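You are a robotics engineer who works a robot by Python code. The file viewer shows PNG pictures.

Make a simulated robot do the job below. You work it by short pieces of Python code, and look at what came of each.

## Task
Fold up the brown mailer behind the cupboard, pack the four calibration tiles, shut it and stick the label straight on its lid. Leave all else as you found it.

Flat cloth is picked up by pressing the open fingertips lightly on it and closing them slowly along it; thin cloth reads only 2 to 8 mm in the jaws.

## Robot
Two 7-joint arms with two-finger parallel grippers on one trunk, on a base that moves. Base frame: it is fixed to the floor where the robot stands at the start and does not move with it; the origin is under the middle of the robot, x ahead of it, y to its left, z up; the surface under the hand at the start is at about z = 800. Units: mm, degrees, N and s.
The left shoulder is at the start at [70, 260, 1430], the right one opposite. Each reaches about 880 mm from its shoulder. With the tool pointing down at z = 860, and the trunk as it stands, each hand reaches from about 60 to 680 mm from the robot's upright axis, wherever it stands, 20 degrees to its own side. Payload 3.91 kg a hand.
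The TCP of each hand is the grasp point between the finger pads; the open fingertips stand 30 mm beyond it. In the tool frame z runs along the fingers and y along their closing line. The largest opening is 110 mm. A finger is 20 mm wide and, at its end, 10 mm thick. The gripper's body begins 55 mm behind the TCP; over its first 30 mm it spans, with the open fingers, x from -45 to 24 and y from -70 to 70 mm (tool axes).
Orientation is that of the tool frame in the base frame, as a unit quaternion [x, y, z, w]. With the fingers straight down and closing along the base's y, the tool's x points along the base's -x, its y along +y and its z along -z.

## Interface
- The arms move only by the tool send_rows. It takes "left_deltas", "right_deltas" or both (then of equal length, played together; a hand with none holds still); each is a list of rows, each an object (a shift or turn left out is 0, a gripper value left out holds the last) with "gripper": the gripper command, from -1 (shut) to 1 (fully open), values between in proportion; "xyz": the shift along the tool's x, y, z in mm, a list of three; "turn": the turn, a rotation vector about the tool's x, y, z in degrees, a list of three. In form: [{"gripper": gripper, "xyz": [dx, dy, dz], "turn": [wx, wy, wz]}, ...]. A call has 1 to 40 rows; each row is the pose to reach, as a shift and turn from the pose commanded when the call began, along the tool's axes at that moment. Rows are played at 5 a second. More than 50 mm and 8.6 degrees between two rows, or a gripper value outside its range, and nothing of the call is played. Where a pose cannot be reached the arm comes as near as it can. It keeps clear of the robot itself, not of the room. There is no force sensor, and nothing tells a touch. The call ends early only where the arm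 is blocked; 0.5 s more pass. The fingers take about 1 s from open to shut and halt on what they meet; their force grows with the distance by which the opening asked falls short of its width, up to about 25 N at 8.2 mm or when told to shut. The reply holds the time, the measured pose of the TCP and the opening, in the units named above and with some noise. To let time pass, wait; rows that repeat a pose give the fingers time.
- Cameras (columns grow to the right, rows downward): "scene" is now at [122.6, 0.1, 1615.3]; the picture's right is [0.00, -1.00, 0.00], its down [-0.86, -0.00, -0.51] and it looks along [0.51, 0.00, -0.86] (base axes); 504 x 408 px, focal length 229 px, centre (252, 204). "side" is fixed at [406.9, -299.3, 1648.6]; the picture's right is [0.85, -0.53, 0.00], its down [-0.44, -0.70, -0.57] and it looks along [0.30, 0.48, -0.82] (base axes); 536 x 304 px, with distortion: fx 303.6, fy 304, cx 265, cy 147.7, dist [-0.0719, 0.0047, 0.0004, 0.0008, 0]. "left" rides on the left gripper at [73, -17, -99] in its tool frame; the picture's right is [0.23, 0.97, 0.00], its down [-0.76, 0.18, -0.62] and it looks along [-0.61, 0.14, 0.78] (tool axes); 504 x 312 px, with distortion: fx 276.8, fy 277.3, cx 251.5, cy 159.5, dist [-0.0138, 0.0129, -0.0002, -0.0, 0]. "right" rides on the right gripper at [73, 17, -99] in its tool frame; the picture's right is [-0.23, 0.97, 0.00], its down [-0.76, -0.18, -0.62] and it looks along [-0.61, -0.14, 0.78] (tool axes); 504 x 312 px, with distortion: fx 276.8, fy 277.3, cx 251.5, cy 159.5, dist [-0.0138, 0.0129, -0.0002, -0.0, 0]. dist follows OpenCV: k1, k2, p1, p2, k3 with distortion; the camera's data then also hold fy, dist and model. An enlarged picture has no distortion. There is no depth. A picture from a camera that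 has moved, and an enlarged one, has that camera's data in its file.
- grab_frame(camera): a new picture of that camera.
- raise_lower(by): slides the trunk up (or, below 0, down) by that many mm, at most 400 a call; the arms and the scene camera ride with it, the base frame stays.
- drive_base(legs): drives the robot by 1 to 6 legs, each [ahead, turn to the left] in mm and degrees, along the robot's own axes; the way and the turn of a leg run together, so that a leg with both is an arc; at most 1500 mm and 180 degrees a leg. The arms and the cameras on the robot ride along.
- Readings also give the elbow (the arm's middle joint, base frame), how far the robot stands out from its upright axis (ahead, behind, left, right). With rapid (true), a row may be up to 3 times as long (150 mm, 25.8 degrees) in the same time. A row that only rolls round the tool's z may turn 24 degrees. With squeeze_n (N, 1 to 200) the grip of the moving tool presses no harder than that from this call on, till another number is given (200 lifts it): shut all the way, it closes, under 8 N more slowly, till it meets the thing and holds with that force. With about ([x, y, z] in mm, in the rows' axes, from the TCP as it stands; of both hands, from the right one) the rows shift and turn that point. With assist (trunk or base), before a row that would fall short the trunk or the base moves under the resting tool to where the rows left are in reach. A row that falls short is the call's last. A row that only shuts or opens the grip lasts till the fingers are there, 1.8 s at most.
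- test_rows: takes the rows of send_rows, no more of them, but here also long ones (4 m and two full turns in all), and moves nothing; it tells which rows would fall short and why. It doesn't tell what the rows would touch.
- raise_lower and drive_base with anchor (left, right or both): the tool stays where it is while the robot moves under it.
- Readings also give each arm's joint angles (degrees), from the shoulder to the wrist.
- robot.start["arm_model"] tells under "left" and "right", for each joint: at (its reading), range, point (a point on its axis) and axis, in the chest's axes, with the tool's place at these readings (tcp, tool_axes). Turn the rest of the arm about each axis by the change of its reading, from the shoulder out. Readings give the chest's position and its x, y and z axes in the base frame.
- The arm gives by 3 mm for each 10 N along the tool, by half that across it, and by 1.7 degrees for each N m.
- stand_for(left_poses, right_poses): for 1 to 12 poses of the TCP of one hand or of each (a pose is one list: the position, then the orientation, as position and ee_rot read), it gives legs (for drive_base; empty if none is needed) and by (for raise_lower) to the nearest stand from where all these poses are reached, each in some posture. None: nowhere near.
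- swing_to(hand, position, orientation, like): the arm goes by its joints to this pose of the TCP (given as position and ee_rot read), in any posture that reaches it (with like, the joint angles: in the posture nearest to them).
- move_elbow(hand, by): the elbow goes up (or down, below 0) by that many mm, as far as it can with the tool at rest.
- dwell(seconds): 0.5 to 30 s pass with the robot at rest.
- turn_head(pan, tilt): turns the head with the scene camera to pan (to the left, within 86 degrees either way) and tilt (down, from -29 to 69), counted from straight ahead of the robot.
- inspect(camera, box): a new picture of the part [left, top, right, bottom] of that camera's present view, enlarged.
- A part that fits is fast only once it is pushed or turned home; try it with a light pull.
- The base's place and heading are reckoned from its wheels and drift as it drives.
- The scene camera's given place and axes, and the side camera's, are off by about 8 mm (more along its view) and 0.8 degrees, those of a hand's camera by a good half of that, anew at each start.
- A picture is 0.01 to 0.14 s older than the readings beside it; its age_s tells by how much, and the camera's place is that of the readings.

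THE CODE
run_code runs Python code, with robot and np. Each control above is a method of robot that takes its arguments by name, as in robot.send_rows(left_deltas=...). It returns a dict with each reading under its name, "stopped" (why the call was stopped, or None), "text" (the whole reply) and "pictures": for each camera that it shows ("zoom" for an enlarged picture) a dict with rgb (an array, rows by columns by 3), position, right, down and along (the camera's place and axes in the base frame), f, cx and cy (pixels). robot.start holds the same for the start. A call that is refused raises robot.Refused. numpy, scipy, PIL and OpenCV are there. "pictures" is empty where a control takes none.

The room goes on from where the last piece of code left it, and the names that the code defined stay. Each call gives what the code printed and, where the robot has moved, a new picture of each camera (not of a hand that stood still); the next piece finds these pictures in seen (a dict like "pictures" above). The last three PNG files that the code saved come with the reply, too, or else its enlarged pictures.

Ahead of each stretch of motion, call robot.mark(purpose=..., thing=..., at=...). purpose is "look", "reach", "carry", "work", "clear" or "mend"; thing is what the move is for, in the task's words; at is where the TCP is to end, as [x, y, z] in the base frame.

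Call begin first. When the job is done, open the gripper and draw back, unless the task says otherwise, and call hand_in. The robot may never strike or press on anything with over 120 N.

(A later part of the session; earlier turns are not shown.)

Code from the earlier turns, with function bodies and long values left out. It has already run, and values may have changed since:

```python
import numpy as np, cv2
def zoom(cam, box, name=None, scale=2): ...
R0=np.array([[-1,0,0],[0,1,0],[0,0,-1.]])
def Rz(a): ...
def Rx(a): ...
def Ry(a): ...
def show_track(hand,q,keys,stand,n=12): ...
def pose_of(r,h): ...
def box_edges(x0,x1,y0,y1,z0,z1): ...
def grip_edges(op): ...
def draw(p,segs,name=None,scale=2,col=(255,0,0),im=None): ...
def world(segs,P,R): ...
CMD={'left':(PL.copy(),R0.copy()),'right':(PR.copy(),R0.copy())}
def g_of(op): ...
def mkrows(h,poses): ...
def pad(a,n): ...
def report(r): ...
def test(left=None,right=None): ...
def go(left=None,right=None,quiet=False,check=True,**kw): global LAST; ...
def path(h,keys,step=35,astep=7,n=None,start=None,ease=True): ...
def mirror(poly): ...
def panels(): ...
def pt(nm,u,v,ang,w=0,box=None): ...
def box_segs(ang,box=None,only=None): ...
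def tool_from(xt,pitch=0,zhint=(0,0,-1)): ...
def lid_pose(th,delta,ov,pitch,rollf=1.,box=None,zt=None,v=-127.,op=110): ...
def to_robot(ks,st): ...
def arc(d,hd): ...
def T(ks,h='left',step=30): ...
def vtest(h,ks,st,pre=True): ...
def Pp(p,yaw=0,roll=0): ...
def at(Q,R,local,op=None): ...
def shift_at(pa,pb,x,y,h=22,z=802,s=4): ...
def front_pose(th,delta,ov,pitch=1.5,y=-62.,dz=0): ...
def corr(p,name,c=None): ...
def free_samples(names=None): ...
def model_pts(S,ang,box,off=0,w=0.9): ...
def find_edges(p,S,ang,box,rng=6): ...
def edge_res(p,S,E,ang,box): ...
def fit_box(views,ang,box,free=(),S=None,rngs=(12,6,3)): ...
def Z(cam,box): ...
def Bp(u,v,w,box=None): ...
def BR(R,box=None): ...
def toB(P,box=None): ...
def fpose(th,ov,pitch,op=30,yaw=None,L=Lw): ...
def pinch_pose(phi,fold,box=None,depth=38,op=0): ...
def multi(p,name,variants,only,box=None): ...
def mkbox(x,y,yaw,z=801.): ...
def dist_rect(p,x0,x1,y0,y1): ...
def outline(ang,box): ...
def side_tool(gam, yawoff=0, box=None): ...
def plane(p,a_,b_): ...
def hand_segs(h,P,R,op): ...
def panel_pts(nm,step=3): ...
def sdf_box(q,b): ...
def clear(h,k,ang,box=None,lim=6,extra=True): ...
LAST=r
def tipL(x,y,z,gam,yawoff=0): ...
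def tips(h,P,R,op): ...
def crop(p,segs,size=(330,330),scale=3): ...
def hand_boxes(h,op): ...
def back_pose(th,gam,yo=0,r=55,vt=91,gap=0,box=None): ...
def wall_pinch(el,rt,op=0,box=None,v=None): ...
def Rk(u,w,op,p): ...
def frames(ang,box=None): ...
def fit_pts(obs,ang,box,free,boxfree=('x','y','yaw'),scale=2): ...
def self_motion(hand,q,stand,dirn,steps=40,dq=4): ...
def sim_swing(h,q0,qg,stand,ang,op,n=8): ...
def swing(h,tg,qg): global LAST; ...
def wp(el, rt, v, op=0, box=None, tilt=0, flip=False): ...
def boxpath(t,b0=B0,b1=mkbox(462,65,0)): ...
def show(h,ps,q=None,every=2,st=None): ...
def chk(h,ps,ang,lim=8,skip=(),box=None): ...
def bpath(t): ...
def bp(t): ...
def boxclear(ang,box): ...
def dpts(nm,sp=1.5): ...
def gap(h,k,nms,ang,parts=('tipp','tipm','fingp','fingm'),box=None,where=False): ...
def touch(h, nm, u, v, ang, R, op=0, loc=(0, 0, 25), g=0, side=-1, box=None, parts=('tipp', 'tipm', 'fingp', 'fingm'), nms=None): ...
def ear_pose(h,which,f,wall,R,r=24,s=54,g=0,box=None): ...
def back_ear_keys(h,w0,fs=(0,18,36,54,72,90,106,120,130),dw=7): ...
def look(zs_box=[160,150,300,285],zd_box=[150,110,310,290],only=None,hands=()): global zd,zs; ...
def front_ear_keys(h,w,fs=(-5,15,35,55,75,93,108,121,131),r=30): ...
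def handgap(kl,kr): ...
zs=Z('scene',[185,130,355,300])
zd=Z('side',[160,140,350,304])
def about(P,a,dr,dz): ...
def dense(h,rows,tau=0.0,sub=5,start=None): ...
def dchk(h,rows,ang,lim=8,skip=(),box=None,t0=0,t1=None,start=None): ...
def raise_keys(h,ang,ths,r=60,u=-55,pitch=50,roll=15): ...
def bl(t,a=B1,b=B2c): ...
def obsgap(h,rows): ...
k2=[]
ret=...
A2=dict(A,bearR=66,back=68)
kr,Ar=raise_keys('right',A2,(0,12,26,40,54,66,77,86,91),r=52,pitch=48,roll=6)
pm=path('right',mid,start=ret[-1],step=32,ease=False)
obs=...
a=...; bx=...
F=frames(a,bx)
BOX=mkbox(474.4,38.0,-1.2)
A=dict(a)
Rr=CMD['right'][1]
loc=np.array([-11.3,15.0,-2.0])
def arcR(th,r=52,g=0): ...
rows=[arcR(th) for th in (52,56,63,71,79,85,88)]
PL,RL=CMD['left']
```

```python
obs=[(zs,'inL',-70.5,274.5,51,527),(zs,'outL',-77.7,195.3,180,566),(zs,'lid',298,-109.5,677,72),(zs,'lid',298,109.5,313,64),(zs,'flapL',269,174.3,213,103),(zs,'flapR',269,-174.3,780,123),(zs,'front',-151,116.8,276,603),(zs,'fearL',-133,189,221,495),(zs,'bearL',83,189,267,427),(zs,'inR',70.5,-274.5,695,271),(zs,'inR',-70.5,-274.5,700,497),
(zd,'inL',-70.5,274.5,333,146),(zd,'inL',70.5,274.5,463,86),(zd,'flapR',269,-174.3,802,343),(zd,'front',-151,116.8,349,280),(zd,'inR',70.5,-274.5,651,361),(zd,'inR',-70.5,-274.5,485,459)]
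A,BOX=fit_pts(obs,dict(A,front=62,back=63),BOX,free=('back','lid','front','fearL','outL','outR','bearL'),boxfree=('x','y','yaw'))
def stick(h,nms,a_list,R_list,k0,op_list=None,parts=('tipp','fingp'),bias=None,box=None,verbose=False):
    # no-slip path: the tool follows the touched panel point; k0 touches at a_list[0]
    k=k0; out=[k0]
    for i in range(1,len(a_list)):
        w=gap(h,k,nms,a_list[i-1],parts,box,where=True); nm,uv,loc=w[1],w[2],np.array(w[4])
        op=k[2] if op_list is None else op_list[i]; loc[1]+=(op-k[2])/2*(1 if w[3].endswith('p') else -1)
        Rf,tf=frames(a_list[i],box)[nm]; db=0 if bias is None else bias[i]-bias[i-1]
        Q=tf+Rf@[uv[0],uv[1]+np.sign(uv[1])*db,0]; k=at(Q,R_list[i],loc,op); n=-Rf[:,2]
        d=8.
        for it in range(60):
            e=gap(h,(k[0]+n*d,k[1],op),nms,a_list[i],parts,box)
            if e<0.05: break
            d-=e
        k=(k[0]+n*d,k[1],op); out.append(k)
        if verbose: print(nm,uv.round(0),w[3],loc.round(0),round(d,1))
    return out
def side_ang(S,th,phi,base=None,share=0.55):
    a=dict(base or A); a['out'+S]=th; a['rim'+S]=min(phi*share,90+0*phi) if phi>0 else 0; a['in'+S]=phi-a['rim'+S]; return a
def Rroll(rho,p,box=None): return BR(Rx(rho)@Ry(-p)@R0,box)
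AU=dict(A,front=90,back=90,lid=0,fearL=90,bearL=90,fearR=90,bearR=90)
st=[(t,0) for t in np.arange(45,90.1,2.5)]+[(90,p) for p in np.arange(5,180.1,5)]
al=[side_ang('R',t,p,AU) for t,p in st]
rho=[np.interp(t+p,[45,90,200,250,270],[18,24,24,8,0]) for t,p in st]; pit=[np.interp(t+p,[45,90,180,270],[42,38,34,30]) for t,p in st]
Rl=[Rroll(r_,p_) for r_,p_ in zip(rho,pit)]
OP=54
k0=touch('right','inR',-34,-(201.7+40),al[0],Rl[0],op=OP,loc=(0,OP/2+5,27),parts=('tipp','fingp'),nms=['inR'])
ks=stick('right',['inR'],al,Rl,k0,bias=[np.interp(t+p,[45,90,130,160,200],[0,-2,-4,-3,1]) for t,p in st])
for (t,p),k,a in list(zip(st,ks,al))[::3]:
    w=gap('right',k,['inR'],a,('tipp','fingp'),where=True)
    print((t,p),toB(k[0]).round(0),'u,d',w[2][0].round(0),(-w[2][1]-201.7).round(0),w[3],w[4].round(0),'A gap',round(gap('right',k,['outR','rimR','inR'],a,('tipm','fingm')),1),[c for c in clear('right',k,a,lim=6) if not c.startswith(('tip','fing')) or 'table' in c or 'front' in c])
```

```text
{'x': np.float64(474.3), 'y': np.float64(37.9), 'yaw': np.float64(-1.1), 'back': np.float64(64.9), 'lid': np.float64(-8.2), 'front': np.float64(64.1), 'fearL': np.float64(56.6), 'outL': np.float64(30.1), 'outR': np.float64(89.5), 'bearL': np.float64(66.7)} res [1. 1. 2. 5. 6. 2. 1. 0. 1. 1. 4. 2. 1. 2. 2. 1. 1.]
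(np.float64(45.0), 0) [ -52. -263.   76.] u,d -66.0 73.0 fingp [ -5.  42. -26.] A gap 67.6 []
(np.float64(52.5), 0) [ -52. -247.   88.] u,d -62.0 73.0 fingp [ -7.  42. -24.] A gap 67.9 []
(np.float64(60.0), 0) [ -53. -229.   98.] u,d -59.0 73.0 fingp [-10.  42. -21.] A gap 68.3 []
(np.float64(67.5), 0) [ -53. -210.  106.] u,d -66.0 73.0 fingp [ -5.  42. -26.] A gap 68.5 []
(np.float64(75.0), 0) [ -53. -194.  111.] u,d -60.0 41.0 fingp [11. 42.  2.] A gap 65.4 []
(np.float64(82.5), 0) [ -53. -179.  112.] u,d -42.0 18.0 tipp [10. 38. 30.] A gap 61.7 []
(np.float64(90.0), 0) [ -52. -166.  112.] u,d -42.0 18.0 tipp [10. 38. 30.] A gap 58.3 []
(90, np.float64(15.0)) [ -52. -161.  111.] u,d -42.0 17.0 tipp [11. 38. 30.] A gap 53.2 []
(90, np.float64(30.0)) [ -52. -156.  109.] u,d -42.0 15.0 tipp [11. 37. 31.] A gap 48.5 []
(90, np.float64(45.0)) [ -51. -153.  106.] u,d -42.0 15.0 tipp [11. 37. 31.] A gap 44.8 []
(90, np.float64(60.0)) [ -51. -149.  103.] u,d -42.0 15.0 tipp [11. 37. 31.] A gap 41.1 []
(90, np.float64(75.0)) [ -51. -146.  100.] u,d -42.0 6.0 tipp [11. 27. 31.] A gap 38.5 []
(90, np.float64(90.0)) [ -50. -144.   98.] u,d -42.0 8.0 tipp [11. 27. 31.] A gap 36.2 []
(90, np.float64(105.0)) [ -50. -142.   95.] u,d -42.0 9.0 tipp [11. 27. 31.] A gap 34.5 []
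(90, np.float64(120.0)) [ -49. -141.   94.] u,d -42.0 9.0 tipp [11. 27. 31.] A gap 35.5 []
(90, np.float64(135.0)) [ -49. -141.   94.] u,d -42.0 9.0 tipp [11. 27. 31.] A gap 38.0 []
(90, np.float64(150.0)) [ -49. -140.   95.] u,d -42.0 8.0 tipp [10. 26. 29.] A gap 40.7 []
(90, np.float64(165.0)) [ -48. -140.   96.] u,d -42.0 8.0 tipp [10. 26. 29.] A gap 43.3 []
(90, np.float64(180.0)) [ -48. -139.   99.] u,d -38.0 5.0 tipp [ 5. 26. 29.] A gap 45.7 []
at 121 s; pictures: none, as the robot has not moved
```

```python
def roll_plan(h,AU,th0=45,uc=-14,d0=50,OP=54,rhos=(18,24,24,8,0),pits=(42,38,34,30),box=None):
    sg=1 if h=='right' else -1; S='R' if sg>0 else 'L'; B='p' if sg>0 else 'm'; Af='m' if sg>0 else 'p'
    st=[(t,0) for t in np.arange(th0,90.1,2.5)]+[(90,p) for p in np.arange(5,180.1,5)]; i0=st.index((90,0))
    al=[side_ang(S,t,p,AU) for t,p in st]
    Rl=[Rroll(sg*np.interp(t+p,[45,90,200,250,270],rhos),np.interp(t+p,[45,90,180,270],pits),box) for t,p in st]
    parts=('tip'+B,'fing'+B); nm='in'+S
    k0=touch(h,nm,uc,-sg*(201.7+d0),al[i0],Rl[i0],op=OP,loc=(10,sg*(OP/2+10),30),parts=parts,nms=[nm],box=box)
    bias=[np.interp(t+p,[45,90,130,160,200],[2,0,-2,-1,2]) for t,p in st]
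    back=stick(h,[nm],al[i0::-1],Rl[i0::-1],k0,parts=parts,bias=bias[i0::-1],box=box)[::-1]
    fw=stick(h,[nm],al[i0:],Rl[i0:],k0,parts=parts,bias=bias[i0:],box=box)
    ks=back[:-1]+fw; out=[]
    for (t,p),k,a in zip(st,ks,al):
        # keep finger B where it is; set the opening so that finger A bears on the outer wall
        op=OP
        if p>=60:
            lo,hi=4,110
            for it in range(14):
                op=(lo+hi)/2; kk=(k[0]-sg*k[1][:,1]*(op-OP)/2,k[1],op)
                q=(kk[0]+kk[1]@np.array([[x,-sg*op/2,30] for x in (-10,10)]).T.reshape(3,2)[:,0], kk[0]+kk[1]@np.array([10,-sg*op/2,30]))
                vv=min(-sg*toB(x,box)[1] for x in q)
                if vv>120.3+np.interp(p,[60,85],[6,0]): hi=op
                else: lo=op
            if p<85: op=max(op,OP) if op>OP else OP-(OP-op)*(p-55)/30
        out.append((k[0]-sg*k[1][:,1]*(op-OP)/2,k[1],op))
    return st,out,al
st,ks,al=roll_plan('right',AU)
for (t,p),k,a in list(zip(st,ks,al))[::3]:
    w=gap('right',k,['inR'],a,('tipp','fingp'),where=True); wa=gap('right',k,['outR','rimR','inR'],a,('tipm','fingm'),where=True)
    print((int(t),int(p)),toB(k[0]).round(0),round(k[2]),'u,d',w[2][0].round(0),(-w[2][1]-201.7).round(0),w[3],'| A gap',round(wa[0],1),wa[1],(-wa[2][1]-119.3).round(0),[c for c in clear('right',k,a,lim=6) if not c.startswith(('tip','fing')) or 'table' in c or 'front' in c])
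q=show('right',path('right',[ks[0]])+ks,every=6)
```

```text
(45, 0) [ -26. -273.  105.] 54 u,d -32.0 75.0 fingp | A gap 68.5 inR 158.0 []
(52, 0) [ -25. -258.  118.] 54 u,d -31.0 75.0 fingp | A gap 68.5 inR 158.0 []
(60, 0) [ -25. -240.  128.] 54 u,d -32.0 75.0 fingp | A gap 68.5 inR 158.0 []
(67, 0) [ -25. -222.  136.] 54 u,d -32.0 75.0 fingp | A gap 68.5 inR 158.0 []
(75, 0) [ -25. -202.  142.] 54 u,d -33.0 74.0 fingp | A gap 65.3 inR 126.0 []
(82, 0) [ -25. -183.  144.] 54 u,d -14.0 51.0 tipp | A gap 61.5 inR 116.0 []
(90, 0) [ -25. -166.  145.] 54 u,d -14.0 50.0 tipp | A gap 58.3 inR 107.0 []
(90, 15) [ -24. -152.  142.] 54 u,d -14.0 50.0 tipp | A gap 49.4 inR 92.0 []
(90, 30) [ -24. -140.  137.] 54 u,d -14.0 48.0 tipp | A gap 37.7 rimR 82.0 []
(90, 45) [ -24. -129.  128.] 54 u,d -14.0 47.0 tipp | A gap 25.4 rimR 79.0 []
(90, 60) [ -23. -120.  119.] 53 u,d -14.0 48.0 tipp | A gap 12.5 outR 76.0 []
(90, 75) [ -23. -114.  109.] 51 u,d -14.0 39.0 tipp | A gap 4.1 outR 72.0 []
(90, 90) [ -22. -110.   99.] 50 u,d -14.0 39.0 tipp | A gap 0.2 outR 61.0 []
(90, 105) [ -22. -110.   87.] 50 u,d -14.0 41.0 tipp | A gap 0.4 outR 49.0 []
(90, 120) [ -22. -110.   80.] 45 u,d -14.0 41.0 tipp | A gap 0.2 outR 43.0 []
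(90, 135) [ -21. -111.   74.] 38 u,d -14.0 41.0 tipp | A gap 0.2 outR 40.0 []
(90, 150) [ -21. -112.   70.] 29 u,d -14.0 39.0 tipp | A gap 0.1 outR 37.0 []
(90, 165) [ -21. -114.   67.] 19 u,d -14.0 39.0 tipp | A gap 0.2 outR 36.0 []
(90, 180) [ -20. -116.   67.] 8 u,d -10.0 38.0 tipp | A gap 0.1 rimR 76.0 []
   6 [ 444. -235.  906.] [-10.  25. -20. 107. -11. -43.  53.] elb [  40. -412. 1083.] err 0
   12 [ 444. -208.  926.] [ -9.  23. -21. 111. -13. -48.  56.] elb [  47. -401. 1078.] err 0
   18 [ 445. -170.  941.] [ -7.  20. -23. 113. -14. -53.  57.] elb [  57. -379. 1069.] err 0
   24 [ 446. -133.  946.] [ -5.  16. -26. 112. -14. -55.  56.] elb [  66. -354. 1062.] err 0
   30 [ 448. -106.  940.] [ -4.  13. -28. 110. -10. -57.  54.] elb [  73. -334. 1057.] err 0
   36 [449. -85. 923.] [ -3.  11. -31. 106.  -7. -56.  51.] elb [  79. -319. 1055.] err 0
   42 [450. -72. 903.] [ -2.  10. -32. 102.  -6. -54.  50.] elb [  85. -309. 1053.] err 0
   48 [450. -72. 883.] [ -1.   9. -33.  98.  -5. -52.  49.] elb [  90. -306. 1053.] err 0
   54 [451. -73. 872.] [  3.  10. -43.  95.  10. -60.  40.] elb [ 114. -306. 1055.] err 0
   60 [452. -77. 868.] [ 11.  12. -59.  92.  28. -69.  34.] elb [ 159. -311. 1064.] err 0
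   61 [452. -78. 868.] [ 13.  12. -62.  91.  31. -71.  33.] elb [ 169. -311. 1066.] err 0
at 121 s; pictures: none, as the robot has not moved
```

```python
st,KR,AL=roll_plan('right',AU,rhos=(7,21,24,8,0),pits=(46,39,34,30))
def earpt(which,a,f,r,s):
    a=np.radians(a); f=np.radians(f); sg=-1 if which=='front' else 1
    return np.array([sg*(76.5+r*np.cos(a)-s*np.sin(f)*np.sin(a)),116.8+s*np.cos(f),r*np.sin(a)+s*np.sin(f)*np.cos(a)])
def top_r(which,s): return np.interp(s,[0,48.2,72.2],[72.5,69.5,56.5] if which=='front' else [71.5,68,55.5])
SF,SB=58,57
TILT=11
def h7(af,ff,ab,fb,dz=0,voff=2,yaw=None):
    pf=earpt('front',af,ff,top_r('front',SF),SF); pb=earpt('back',ab,fb,top_r('back',SB),SB)
    c=(pf+pb)/2; d=pb-pf; op=np.hypot(d[0],d[1])-20; yw=np.degrees(np.arctan2(d[1],d[0])) if yaw is None else yaw
    R=BR(Rz(yw)@Rx(-TILT)@Rz(-90)@R0)
    return at(Bp(c[0],c[1],c[2]+dz),R,[-voff,0,30],op),pf,pb
k,pf,pb=h7(A['front'],A['fearL'],A['back'],A['bearL']); print(pf.round(1),pb.round(1),k[0].round(1),k[2],k[1].round(2))
for nm in ('fearL','bearL'): print(gap('left',k,[nm],A,where=True))
print(clear('left',k,A,lim=15))
for a_,f_ in ((70,70),(77,79),(84,86),(90,90)):
    kk,pf,pb=h7(a_,f_,a_,f_); aa=dict(A,front=a_,back=a_,fearL=f_,bearL=f_,lid=0)
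    print(a_,pf.round(0),pb.round(0),toB(kk[0]).round(0),round(kk[2]),[round(gap('left',kk,[nm],aa),1) for nm in ('fearL','bearL')],[c for c in clear('left',kk,aa,lim=18) if 'ear' not in c])
PL,RL=CMD['left']; RB=Rz(BOX['yaw'])
kL=[(PL+[0,0,14],RL,0),(Bp(14,80,100),BR(Ry(-6)@Rx(-11)@Rz(-90)@R0),35),(k[0]+RB@[0,-22,26],k[1],k[2]-8),(k[0]+[0,0,11],k[1],k[2])]
pL=path('left',kL,step=30)
A45=dict(A,outR=45,fearR=63,bearR=65)
dchk('left',pL,A45,lim=12,t0=2)
ra=[arcR(th) for th in (83,74,63,52,43)]
kR=[(Bp(-86,-215,34),Rroll(6,47),20),(Bp(-62,-272,72),KR[0][1],44),(KR[0][0]+RB@[0,-7,-7],KR[0][1],54)]
pR=path('right',kR,start=ra[-1],step=32,ease=False)
dchk('right',pR,A45,lim=12,start=ra[-1],t0=1.5); print(obsgap('right',pR))
rowsR=ra+pR; rowsL=[(PL,RL,0)]*6+pL
print(len(rowsR),len(rowsL),test(left=rowsL,right=rowsR)); show('left',pL,every=3); show('right',rowsR+KR,every=6)
```

```text
[-60.9 148.7  78.9] [ 55.9 139.3  79.6] [475.2 189.6 909.3] 97.2456106462318 [[ 0.1   1.   -0.02]
 [ 0.98 -0.1  -0.19]
 [-0.19 -0.   -0.98]]
(np.float64(-0.5842380637259488), 'fearL', array([-140.66666667,  174.84615385]), 'tipm', array([ -1.89937652, -58.57941494,  30.36576194]))
(np.float64(-1.3062207812006157), 'bearL', array([139.69230769, 174.23076923]), 'tipp', array([-1.93348755, 58.15710618, 29.64377922]))
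['tipm/fearL -1', 'tipp/bearL -1']
70 [-47. 137.  79.] [ 48. 136.  78.] [  0. 144. 108.] 75 [np.float64(-1.4), np.float64(-0.4)] []
77 [-35. 128.  75.] [ 36. 128.  74.] [  0. 135. 104.] 52 [np.float64(-1.3), np.float64(-0.5)] []
84 [-26. 121.  70.] [ 27. 121.  69.] [  0. 128.  99.] 32 [np.float64(-1.1), np.float64(-0.5)] []
90 [-18. 117.  64.] [ 20. 117.  63.] [  0. 124.  93.] 18 [np.float64(-1.0), np.float64(-0.6)] []
left closest (mm,row,lag): {'tipm/fearL': (10.0, 7.0, 0), 'tipp/bearL': (10.0, 7.0, 0)}
right closest (mm,row,lag): {'fingp/inR': (5.0, 5.0, 0.18), 'fingp/outR': (8.0, 1.5, 0.18), 'fingp/rimR': (12.0, 1.75, 0.18), 'tipp/inR': (11.0, 6.25, 0.18)}
{'disp': (78, 'tipm'), 'tray': (249, 'tipm'), 'card': (506, 'tipp'), 'label': (53, 'tipm')}
11 13 every row is in reach
   3 [491. 115. 896.] [ 39.  18. -55.  78. -73. -44.  29.] elb [ 313.  355. 1154.] err 0
   6 [475. 174. 934.] [ 49.  28. -67.  86. -79. -27.  39.] elb [ 340.  412. 1209.] err 0
   7 [475. 190. 920.] [ 47.  29. -67.  84. -76. -27.  35.] elb [ 332.  420. 1206.] err 0
   6 [ 385. -160.  831.] [-15.  11. -36.  95.  28. -30.  16.] elb [  -2. -317. 1062.] err 0
   12 [ 443. -235.  915.] [-11.  23. -28. 110.  12. -48.  30.] elb [  33. -393. 1076.] err 0
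   18 [ 444. -203.  935.] [ -9.  21. -27. 113.   7. -53.  35.] elb [  41. -381. 1071.] err 0
   24 [ 445. -164.  947.] [ -7.  17. -28. 114.   1. -57.  41.] elb [  51. -360. 1064.] err 0
   30 [ 446. -127.  948.] [ -6.  14. -27. 113.  -5. -58.  47.] elb [  60. -338. 1058.] err 0
   36 [ 447. -101.  939.] [ -5.  11. -29. 110.  -3. -58.  45.] elb [  68. -319. 1055.] err 0
   42 [449. -82. 921.] [ -4.   9. -31. 106.  -3. -56.  45.] elb [  74. -305. 1053.] err 0
   48 [450. -72. 900.] [ -3.   8. -30. 101.  -6. -54.  47.] elb [  79. -297. 1052.] err 0
   54 [451. -72. 881.] [ -2.   8. -32.  97.  -3. -54.  44.] elb [  86. -295. 1052.] err 0
   60 [451. -74. 871.] [  3.   9. -43.  95.  14. -61.  36.] elb [ 112. -298. 1054.] err 0
   66 [452. -78. 868.] [ 12.  11. -60.  91.  34. -70.  30.] elb [ 162. -304. 1064.] err 0
at 121 s; pictures: scene, side
```

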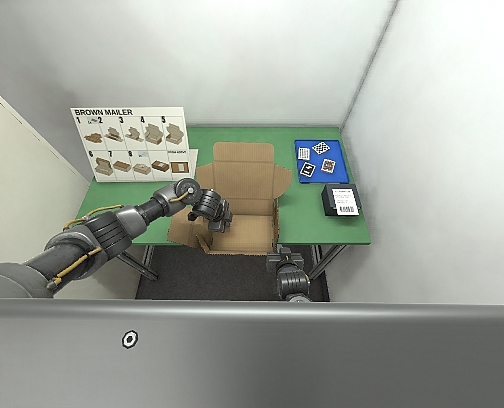

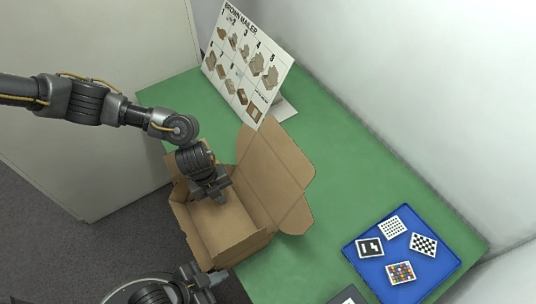

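```python
st,KR,AL=roll_plan('right',AU,th0=37.5,rhos=(-2,19,24,8,0),pits=(46,39,34,30))
ra=[arcR(th) for th in (83,74,64,55,47,40)]
k1=(Bp(-92,-205,26),Rroll(3,47),14)
rows=ra+path('right',[k1],start=ra[-1],step=25,ease=False)
robot.mark(purpose='clear',thing='right side wall of the mailer',at=rows[-1][0].round(0).tolist())
r=go(right=rows)
A.update(outR=43,fearR=63,bearR=65)
look([160,150,330,290],[140,110,320,304])
```

```text
left at [499.  104.8 833.2] off cmd [ 2.7 -1.   8.7] rot off [-0.3 -0.7 -0.4] open 0.0 q [ 37.  16. -62.  67. -54. -40.  10.] elbow [ 303.  339. 1144.]
right at [ 380.1 -165.4  826.9] off cmd [ 1.6 -0.  -0.1] rot off [ 0.2 -0.  -0. ] open 13.9 q [-15.  11. -37.  94.  31. -31.  14.] elbow [  -6. -313. 1060.]
t 124.3 stopped None chest [-2.2, -0.5, 1430.5]
at 124 s; pictures: scene, right, side, a.png, b.png
```

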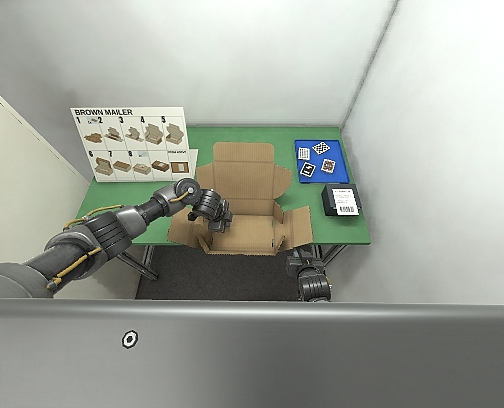

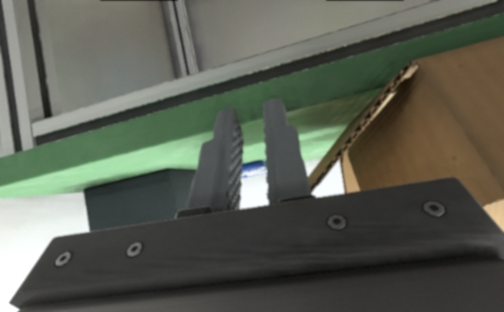

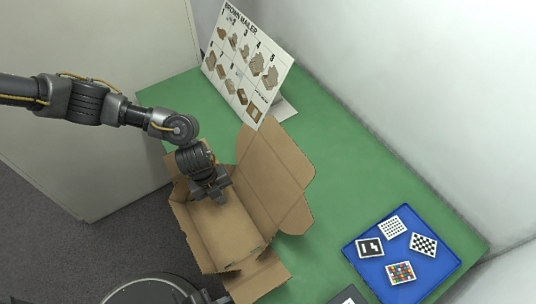

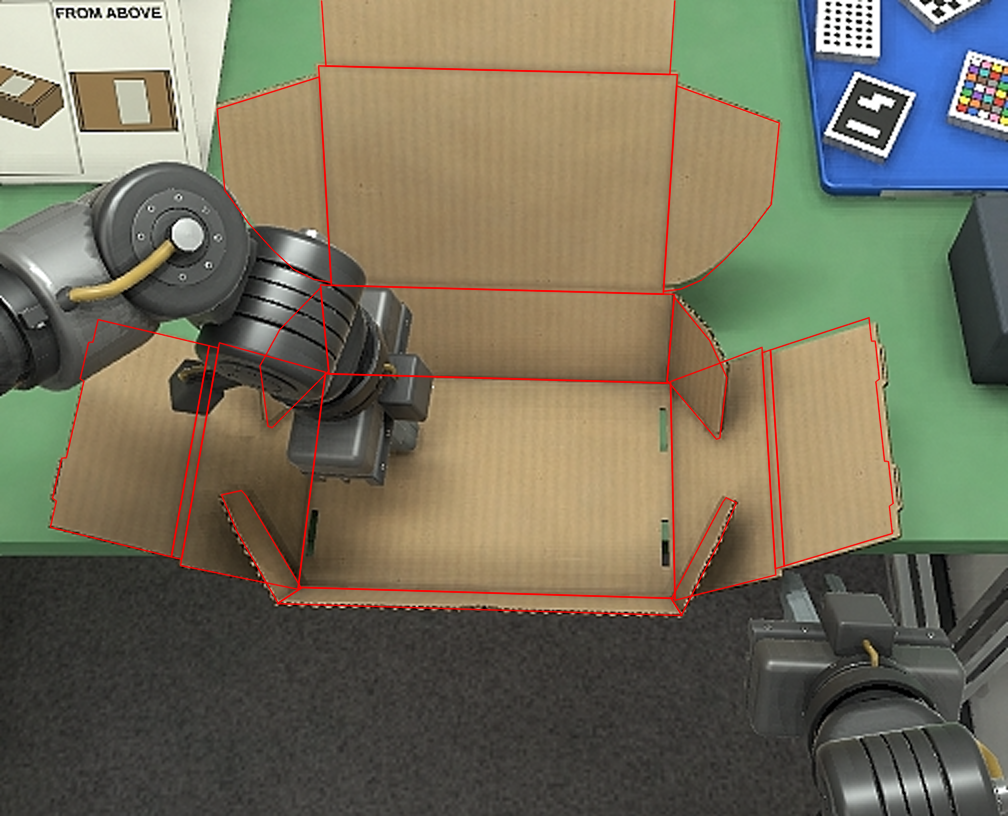

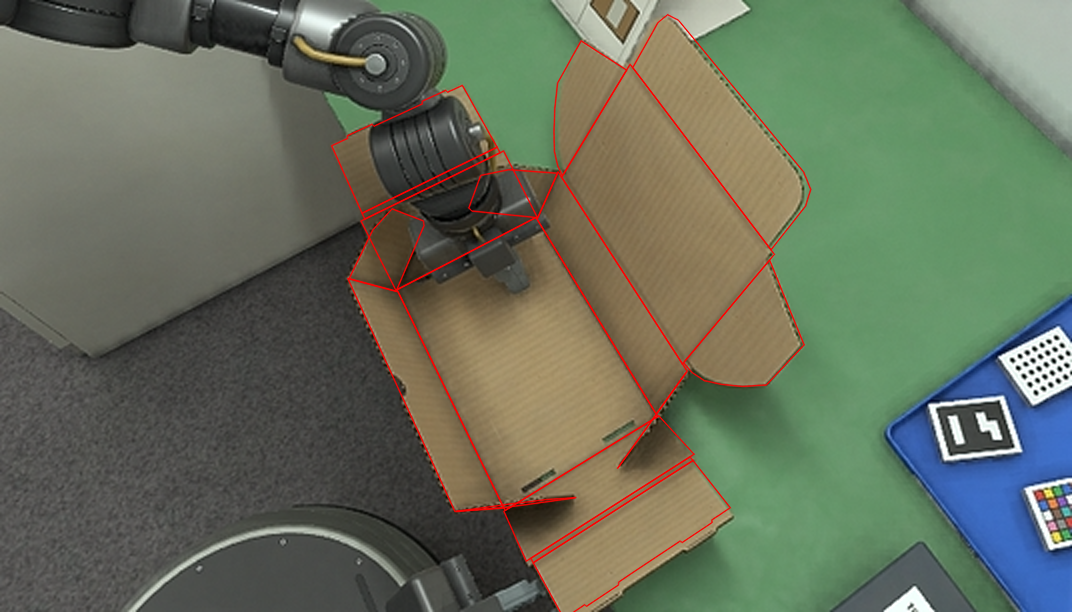

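```python
A.update(outR=40.3)
kR=[(Bp(-78,-272,58),Rroll(-1,47),40),(KR[0][0]+RB@[-12,-8,-9],KR[0][1],54),(KR[0][0]+RB@[0,0,-1],KR[0][1],54)]
pR=path('right',kR,step=26)
kh,pf,pb=h7(A['front'],A['fearL'],A['back'],A['bearL'])
kL=[(PL+[0,0,14],RL,0),(Bp(14,80,100),BR(Ry(-6)@Rx(-11)@Rz(-90)@R0),35),(kh[0]+RB@[0,-22,24],kh[1],kh[2]-8),(kh[0]+[0,0,6],kh[1],kh[2])]
pL=path('left',kL,step=27)
dchk('right',pR,A,lim=12); dchk('left',pL,A,lim=10,t0=2); print(obsgap('right',pR),len(pR),len(pL)); show('right',pR,every=3)
robot.mark(purpose='reach',thing='left ears and right inner wall of the mailer',at=pL[-1][0].round(0).tolist())
r=go(left=pL,right=pR); print(r['stands out'])
look([170,160,290,270],[150,130,270,250],hands=('left',))
```

```text
right closest (mm,row,lag): {'fingp/inR': (5.0, 7.0, 0), 'tipp/inR': (9.0, 7.0, 0)}
left closest (mm,row,lag): {'tipm/fearL': (5.0, 8.0, 0), 'tipp/bearL': (5.0, 8.0, 0)}
{'disp': (78, 'tipm'), 'tray': (248, 'tipp'), 'card': (526, 'tipp'), 'label': (50, 'tipm')} 7 8
   3 [ 388. -225.  853.] [-16.  18. -34. 101.  29. -36.  14.] elb [  -7. -360. 1071.] err 0
   6 [ 430. -256.  897.] [-12.  21. -30. 107.  25. -47.  15.] elb [  23. -385. 1074.] err 0
   7 [ 443. -248.  905.] [-10.  20. -31. 107.  26. -49.  13.] elb [  35. -377. 1070.] err 0
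left at [473.5 189.2 918.1] off cmd [-1.7 -0.4  2.8] rot off [-0.5 -0.1 -0.3] open 97.7 q [ 51.  31. -76.  85. -71. -23.  37.] elbow [ 343.  427. 1227.]
right at [ 442.8 -248.2  905.3] off cmd [ 0.1 -0.   0. ] rot off [ 0.3 -0.2  0.1] open 53.9 q [-10.  21. -31. 107.  25. -48.  15.] elbow [  36. -382. 1074.]
t 127.0 stopped None chest [0.5, 0.3, 1431.9]
[563.0, 284.0, 504.0, 455.0]
at 127 s; pictures: scene, right, left, side, a.png, b.png
```

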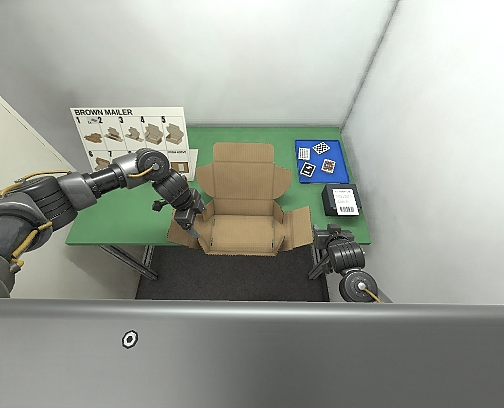

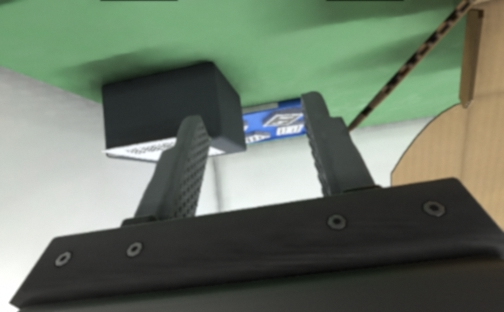

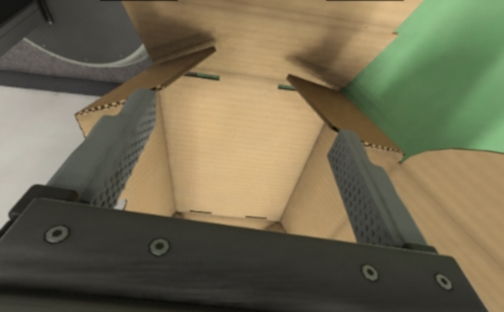

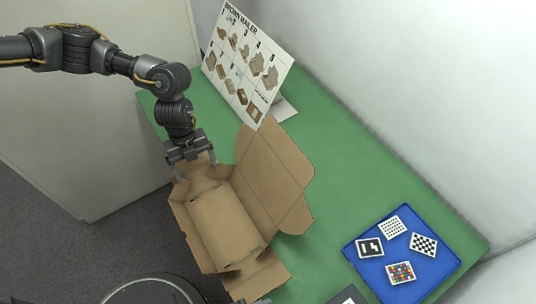

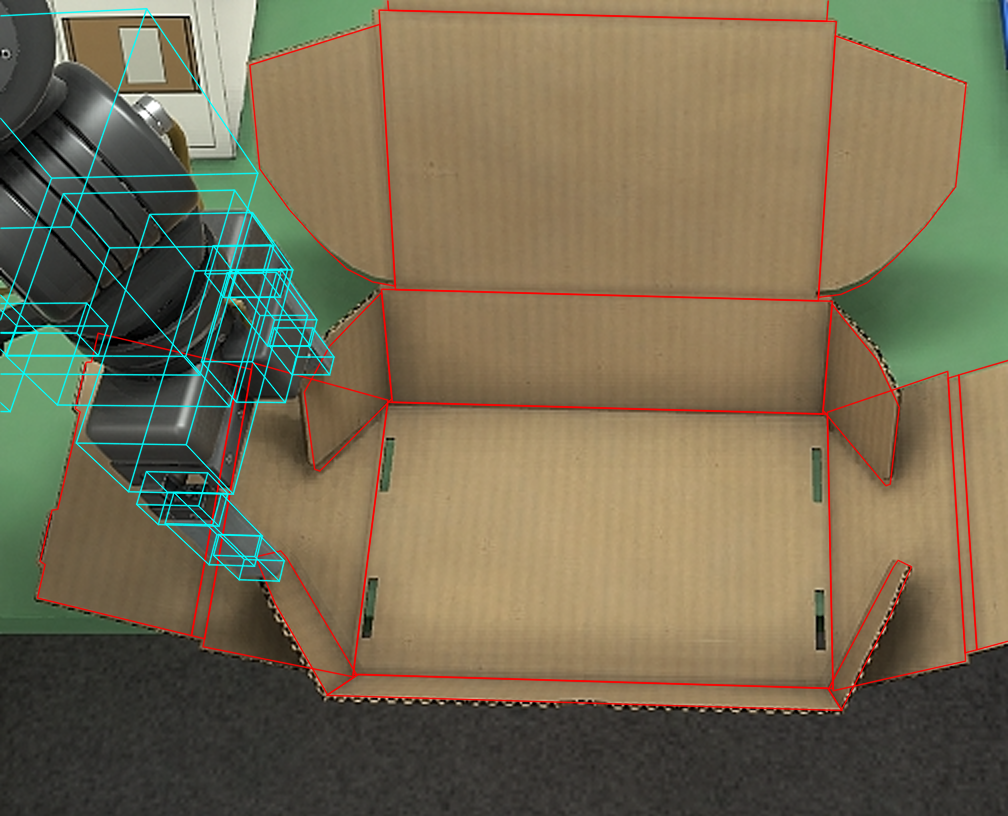

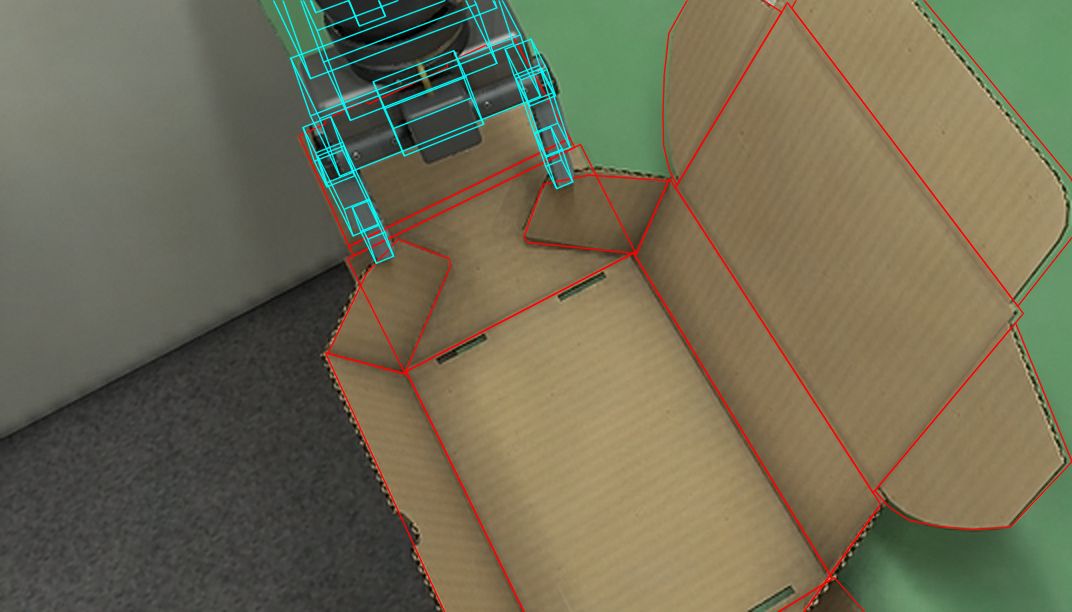

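```python
def KRi(t,p=0): return KR[[i for i,s in enumerate(st) if abs(s[0]-t)<0.1 and abs(s[1]-p)<0.1][0]]
OFL=np.array([1.2,0,0])
def h7c(af,ff,ab,fb,dz): 
    k=h7(af,ff,ab,fb,dz)[0]; return (k[0]+OFL,k[1],k[2])
a0=(A['front'],A['fearL'],A['back'],A['bearL'])
rl=[h7c(*a0,-1),h7c(*a0,-5.2)]
rr=[CMD['right']+(54,),KRi(40),KRi(45),KRi(52.5),KRi(57.5),KRi(62.5)]
robot.mark(purpose='work',thing='front and back walls of the mailer (held by their ears), right side wall',at=rl[-1][0].round(0).tolist())
r=go(left=rl,right=rr)
A.update(outR=62.5,fearR=74,bearR=74)
look([170,160,300,275],[150,130,290,290])
```

```text
left at [476.8 191.1 909.5] off cmd [0.4 1.5 5.4] rot off [-0.2 -0.6 -0.1] open 97.3 q [ 51.  30. -76.  83. -69. -23.  35.] elbow [ 340.  423. 1221.]
right at [ 445.2 -197.   943. ] off cmd [ 1.2 -0.3  0.2] rot off [-0.  -0.2 -0.1] open 53.9 q [ -8.  17. -30. 114.  21. -58.  18.] elbow [  44. -355. 1066.]
t 129.4 stopped None chest [-1.0, -0.5, 1431.4]
at 129 s; pictures: scene, right, left, side, a.png, b.png
```

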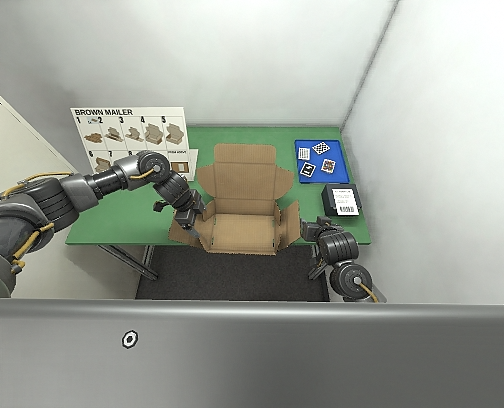

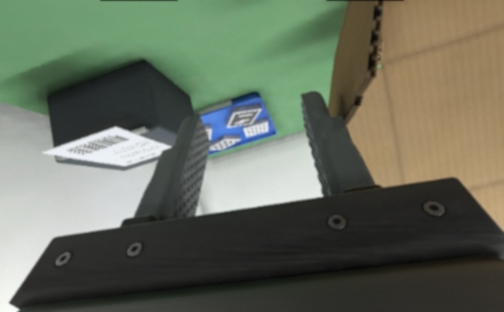

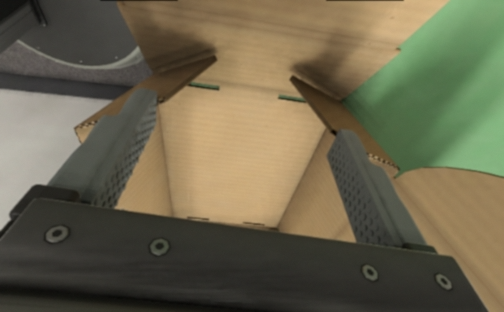

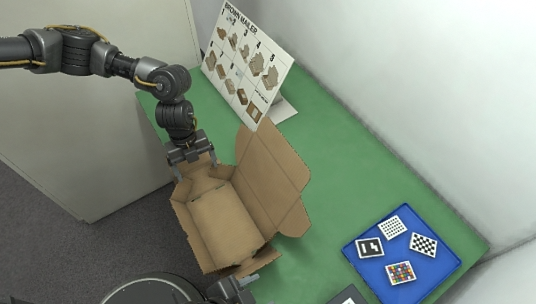

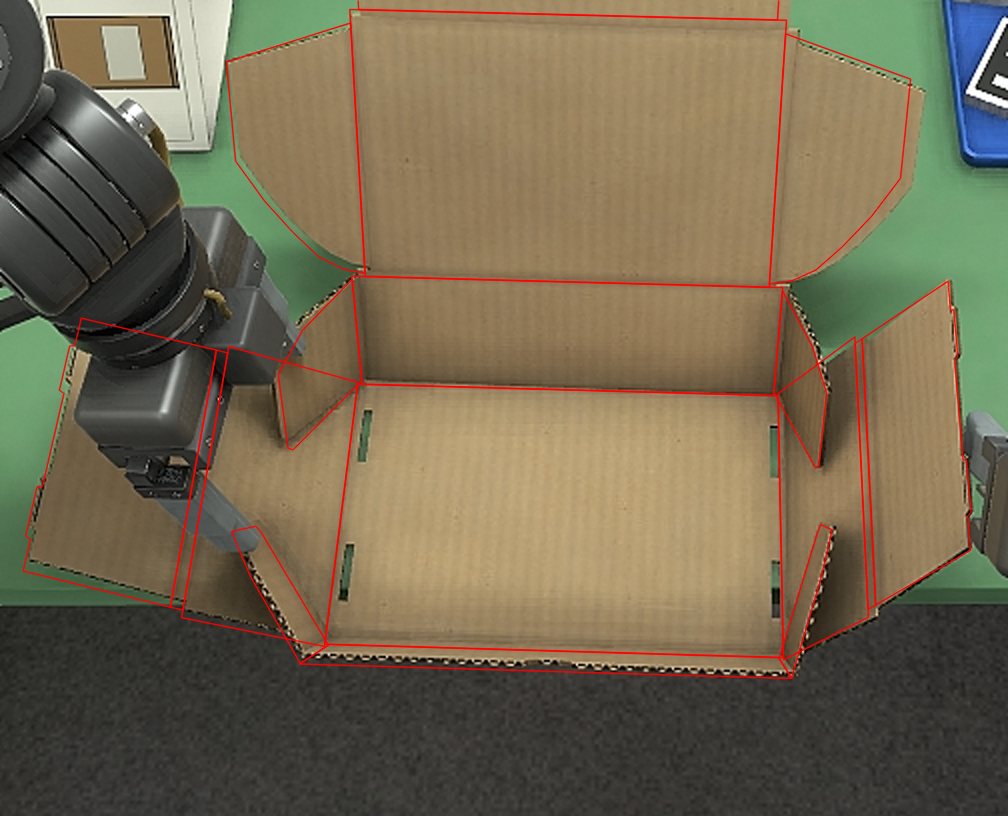

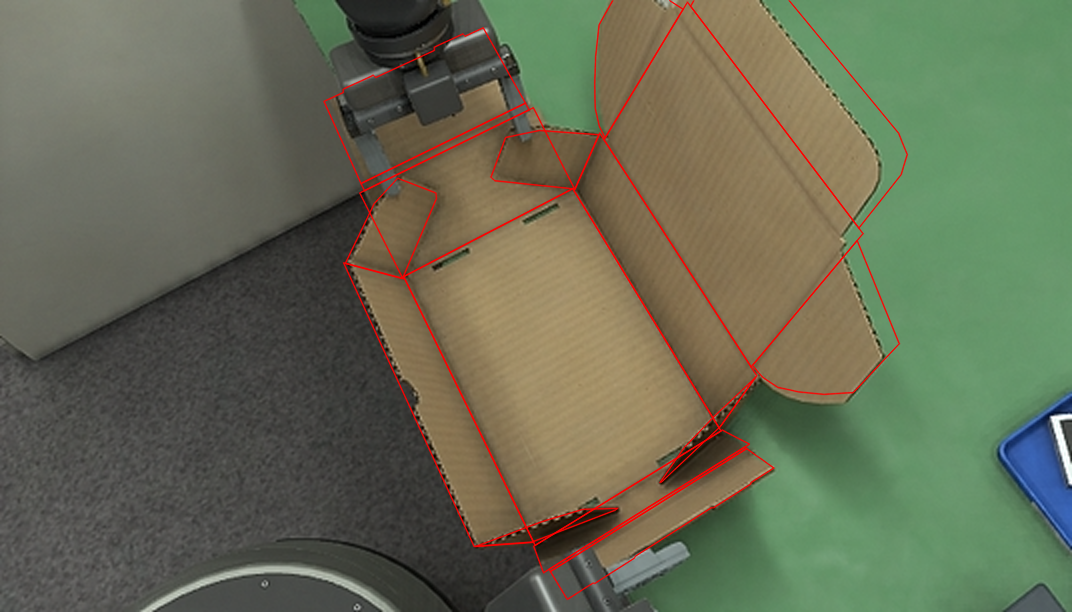

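```python
def sched(t):
    return (a0[0]+(90-a0[0])*t, a0[1]+(90-a0[1])*(1-(1-t)**1.35), a0[2]+(90-a0[2])*t, a0[3]+(90-a0[3])*(1-(1-t)**1.35))
def h7rows(ts,dz=-5.5,lead=0.04):
    out=[]
    for i,t in enumerate(ts):
        k=h7c(*sched(t),dz); op=h7c(*sched(min(1,t+lead)),dz)[2] if i<len(ts)-1 else k[2]
        out.append((k[0],k[1],op))
    return out
rl=h7rows([0.07,0.16,0.26,0.36,0.46,0.55])
rr=[KRi(t) for t in (65,67.5,70,72.5,75,77.5)]
print([(toB(k[0]).round(0),round(k[2])) for k in rl])
r=go(left=rl,right=rr)
s=sched(0.55); A.update(front=s[0],fearL=s[1],back=s[2],bearL=s[3],outR=77.5,fearR=85,bearR=85,lid=-4)
look([170,160,300,275],[150,130,290,290])
```

```text
[(array([ -0., 149., 103.]), 86), (array([  0., 146., 102.]), 77), (array([  1., 143., 101.]), 68), (array([  1., 140., 100.]), 59), (array([  1., 137.,  99.]), 51), (array([  1., 134.,  97.]), 47)]
left at [479.3 174.3 905.4] off cmd [1.1 2.3 7. ] rot off [-0.3 -0.5 -0.2] open 45.8 q [ 51.  28. -76.  81. -69. -24.  37.] elbow [ 343.  408. 1215.]
right at [ 444.4 -158.   951.9] off cmd [-0.6 -0.3  1.1] rot off [ 0.1 -0.3 -0.1] open 54.0 q [ -8.  13. -28. 114.  10. -60.  28.] elbow [  45. -335. 1059.]
t 131.1 stopped None chest [-0.9, -0.1, 1431.5]
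at 131 s; pictures: scene, right, left, side, a.png, b.png
```

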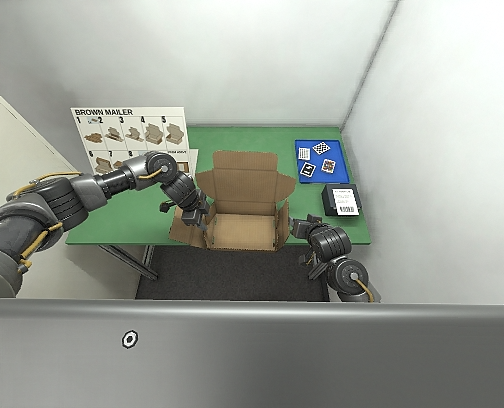

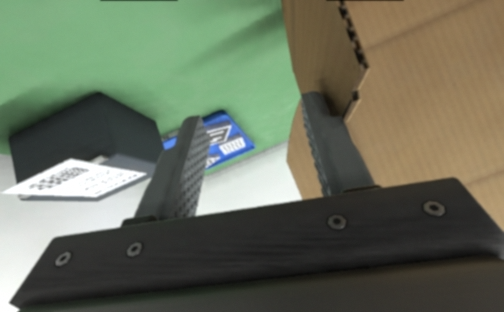

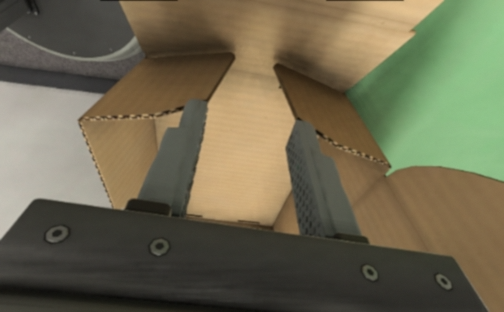

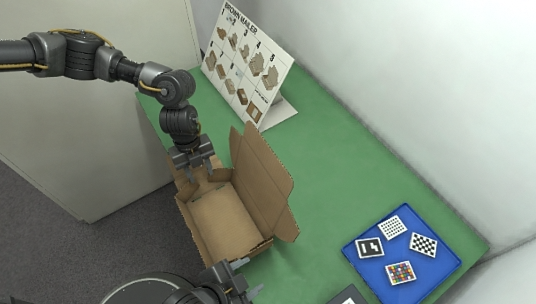

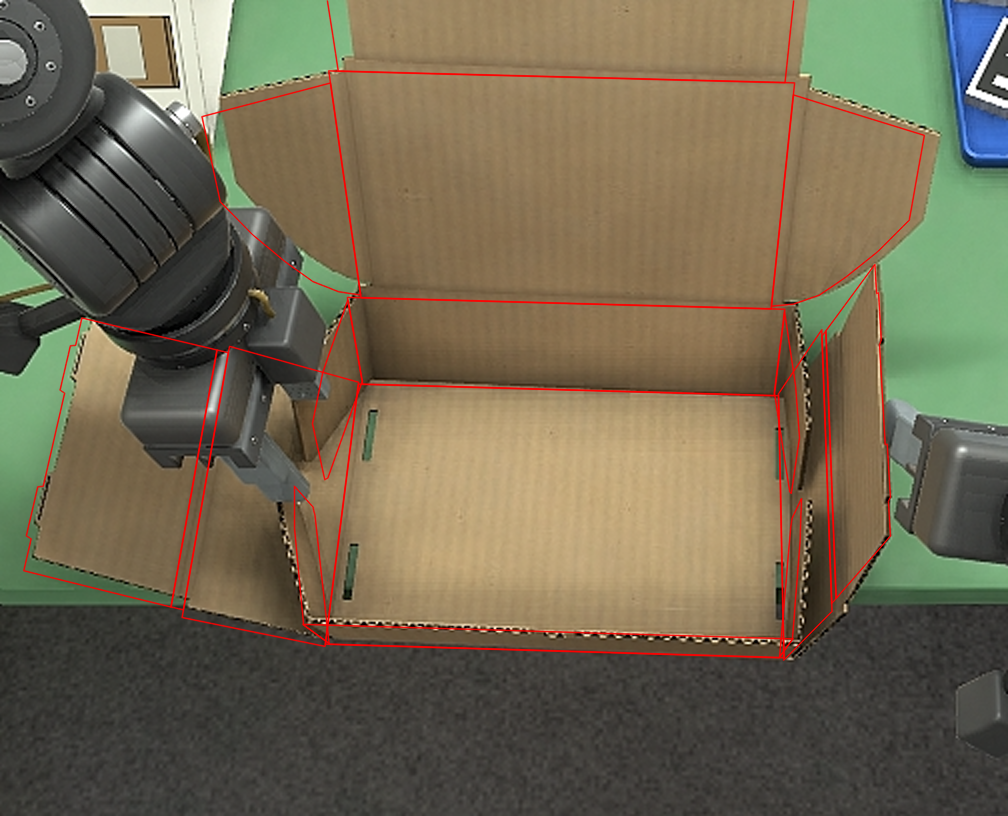

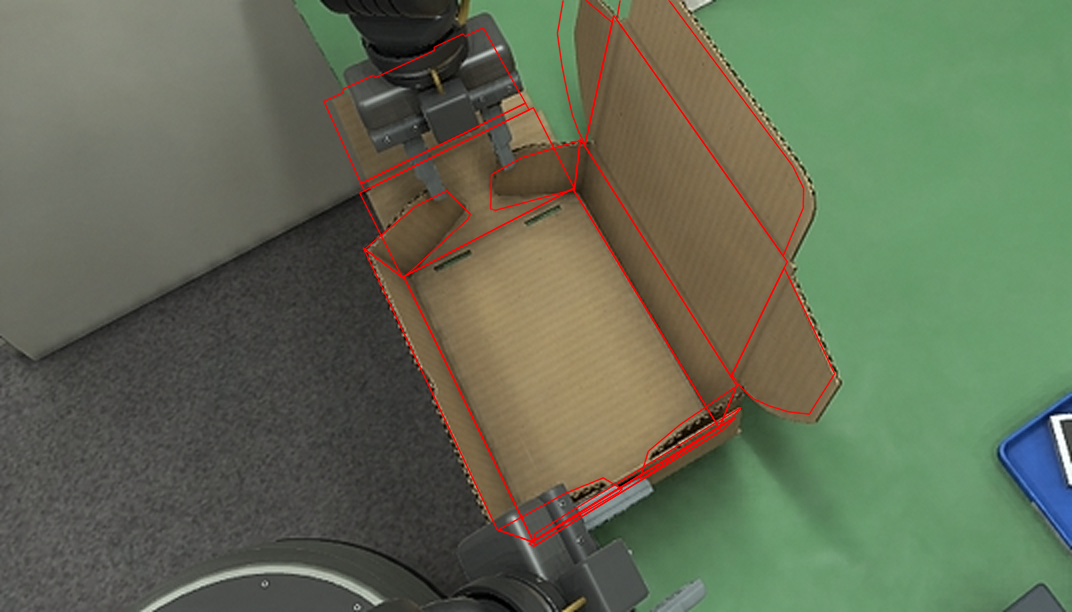

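```python
obs=[(zs,'inL',-70.5,274.5,33,556),(zs,'outL',-77.7,195.3,188,608),(zs,'lid',298,-109.5,811,76),(zs,'lid',298,109.5,344,58),(zs,'flapL',269,174.3,219,98),(zs,'flapR',269,-174.3,940,134),(zs,'front',-151,116.8,308,620),(zs,'front',-151,-116.8,800,643),(zs,'bearL',83,189,306,461),(zs,'inR',70.5,-274.5,874,268),(zs,'inR',-70.5,-274.5,889,537),(zs,'outR',-77.7,-195.3,846,608),(zs,'base',76.5,119.3,368,379),(zs,'bearR',83,-189,800,488),(zs,'fearR',-133,-189,811,502),
(zd,'inL',-70.5,274.5,330,100),(zd,'flapR',269,-174.3,842,383),(zd,'flapR',215,-174.3,818,421),(zd,'front',-151,116.8,367,249),(zd,'bearL',83,189,493,196),(zd,'fearL',-83,189,462,207),(zd,'outR',77.7,-195.3,741,432)]
a,bx=fit_pts(obs,dict(A,inR=8,rimR=0),BOX,free=('back','lid','front','fearL','outL','outR','bearL','inR','bearR','fearR'),boxfree=('x','y','z','yaw','roll','pitch'))
draw(zs,box_segs(a,bx),'a.png'); draw(zd,box_segs(a,bx),'b.png')
kk=pose_of(LAST,'left')+(LAST['left_opening'],)
for nm in ('fearL','bearL'): print(gap('left',kk,[nm],a,box=bx,where=True))
zl=zoom('left',[130,20,380,190]) if False else robot.inspect(camera='left',box=[130,20,380,190])['pictures']['zoom']
draw(zl,box_segs(a,bx,only=('fearL','bearL'))+hand_segs('left',*kk)[:12],'c.png')
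```

```text
{'x': np.float64(474.6), 'y': np.float64(33.5), 'z': np.float64(802.8), 'yaw': np.float64(-2.0), 'roll': np.float64(0.3), 'pitch': np.float64(0.2), 'back': np.float64(74.9), 'lid': np.float64(0.2), 'front': np.float64(77.4), 'fearL': np.float64(67.9), 'outL': np.float64(31.2), 'outR': np.float64(74.5), 'bearL': np.float64(70.8), 'inR': np.float64(10.7), 'bearR': np.float64(85.2), 'fearR': np.float64(84.8)} res [1. 1. 2. 2. 4. 2. 1. 1. 1. 3. 2. 6. 1. 1. 1. 1. 2. 1. 1. 4. 2. 1.]
(np.float64(-2.0524308120301855), 'fearL', array([-137.33333333,  181.        ]), 'tipm', array([  4.1368177 , -31.48283177,  28.89756919]))
(np.float64(-1.8537738485708573), 'bearL', array([135.20512821, 182.84615385]), 'tipp', array([ 4.38171703, 31.88876613, 29.09622615]))
at 131 s; pictures: a.png, b.png, c.png
```

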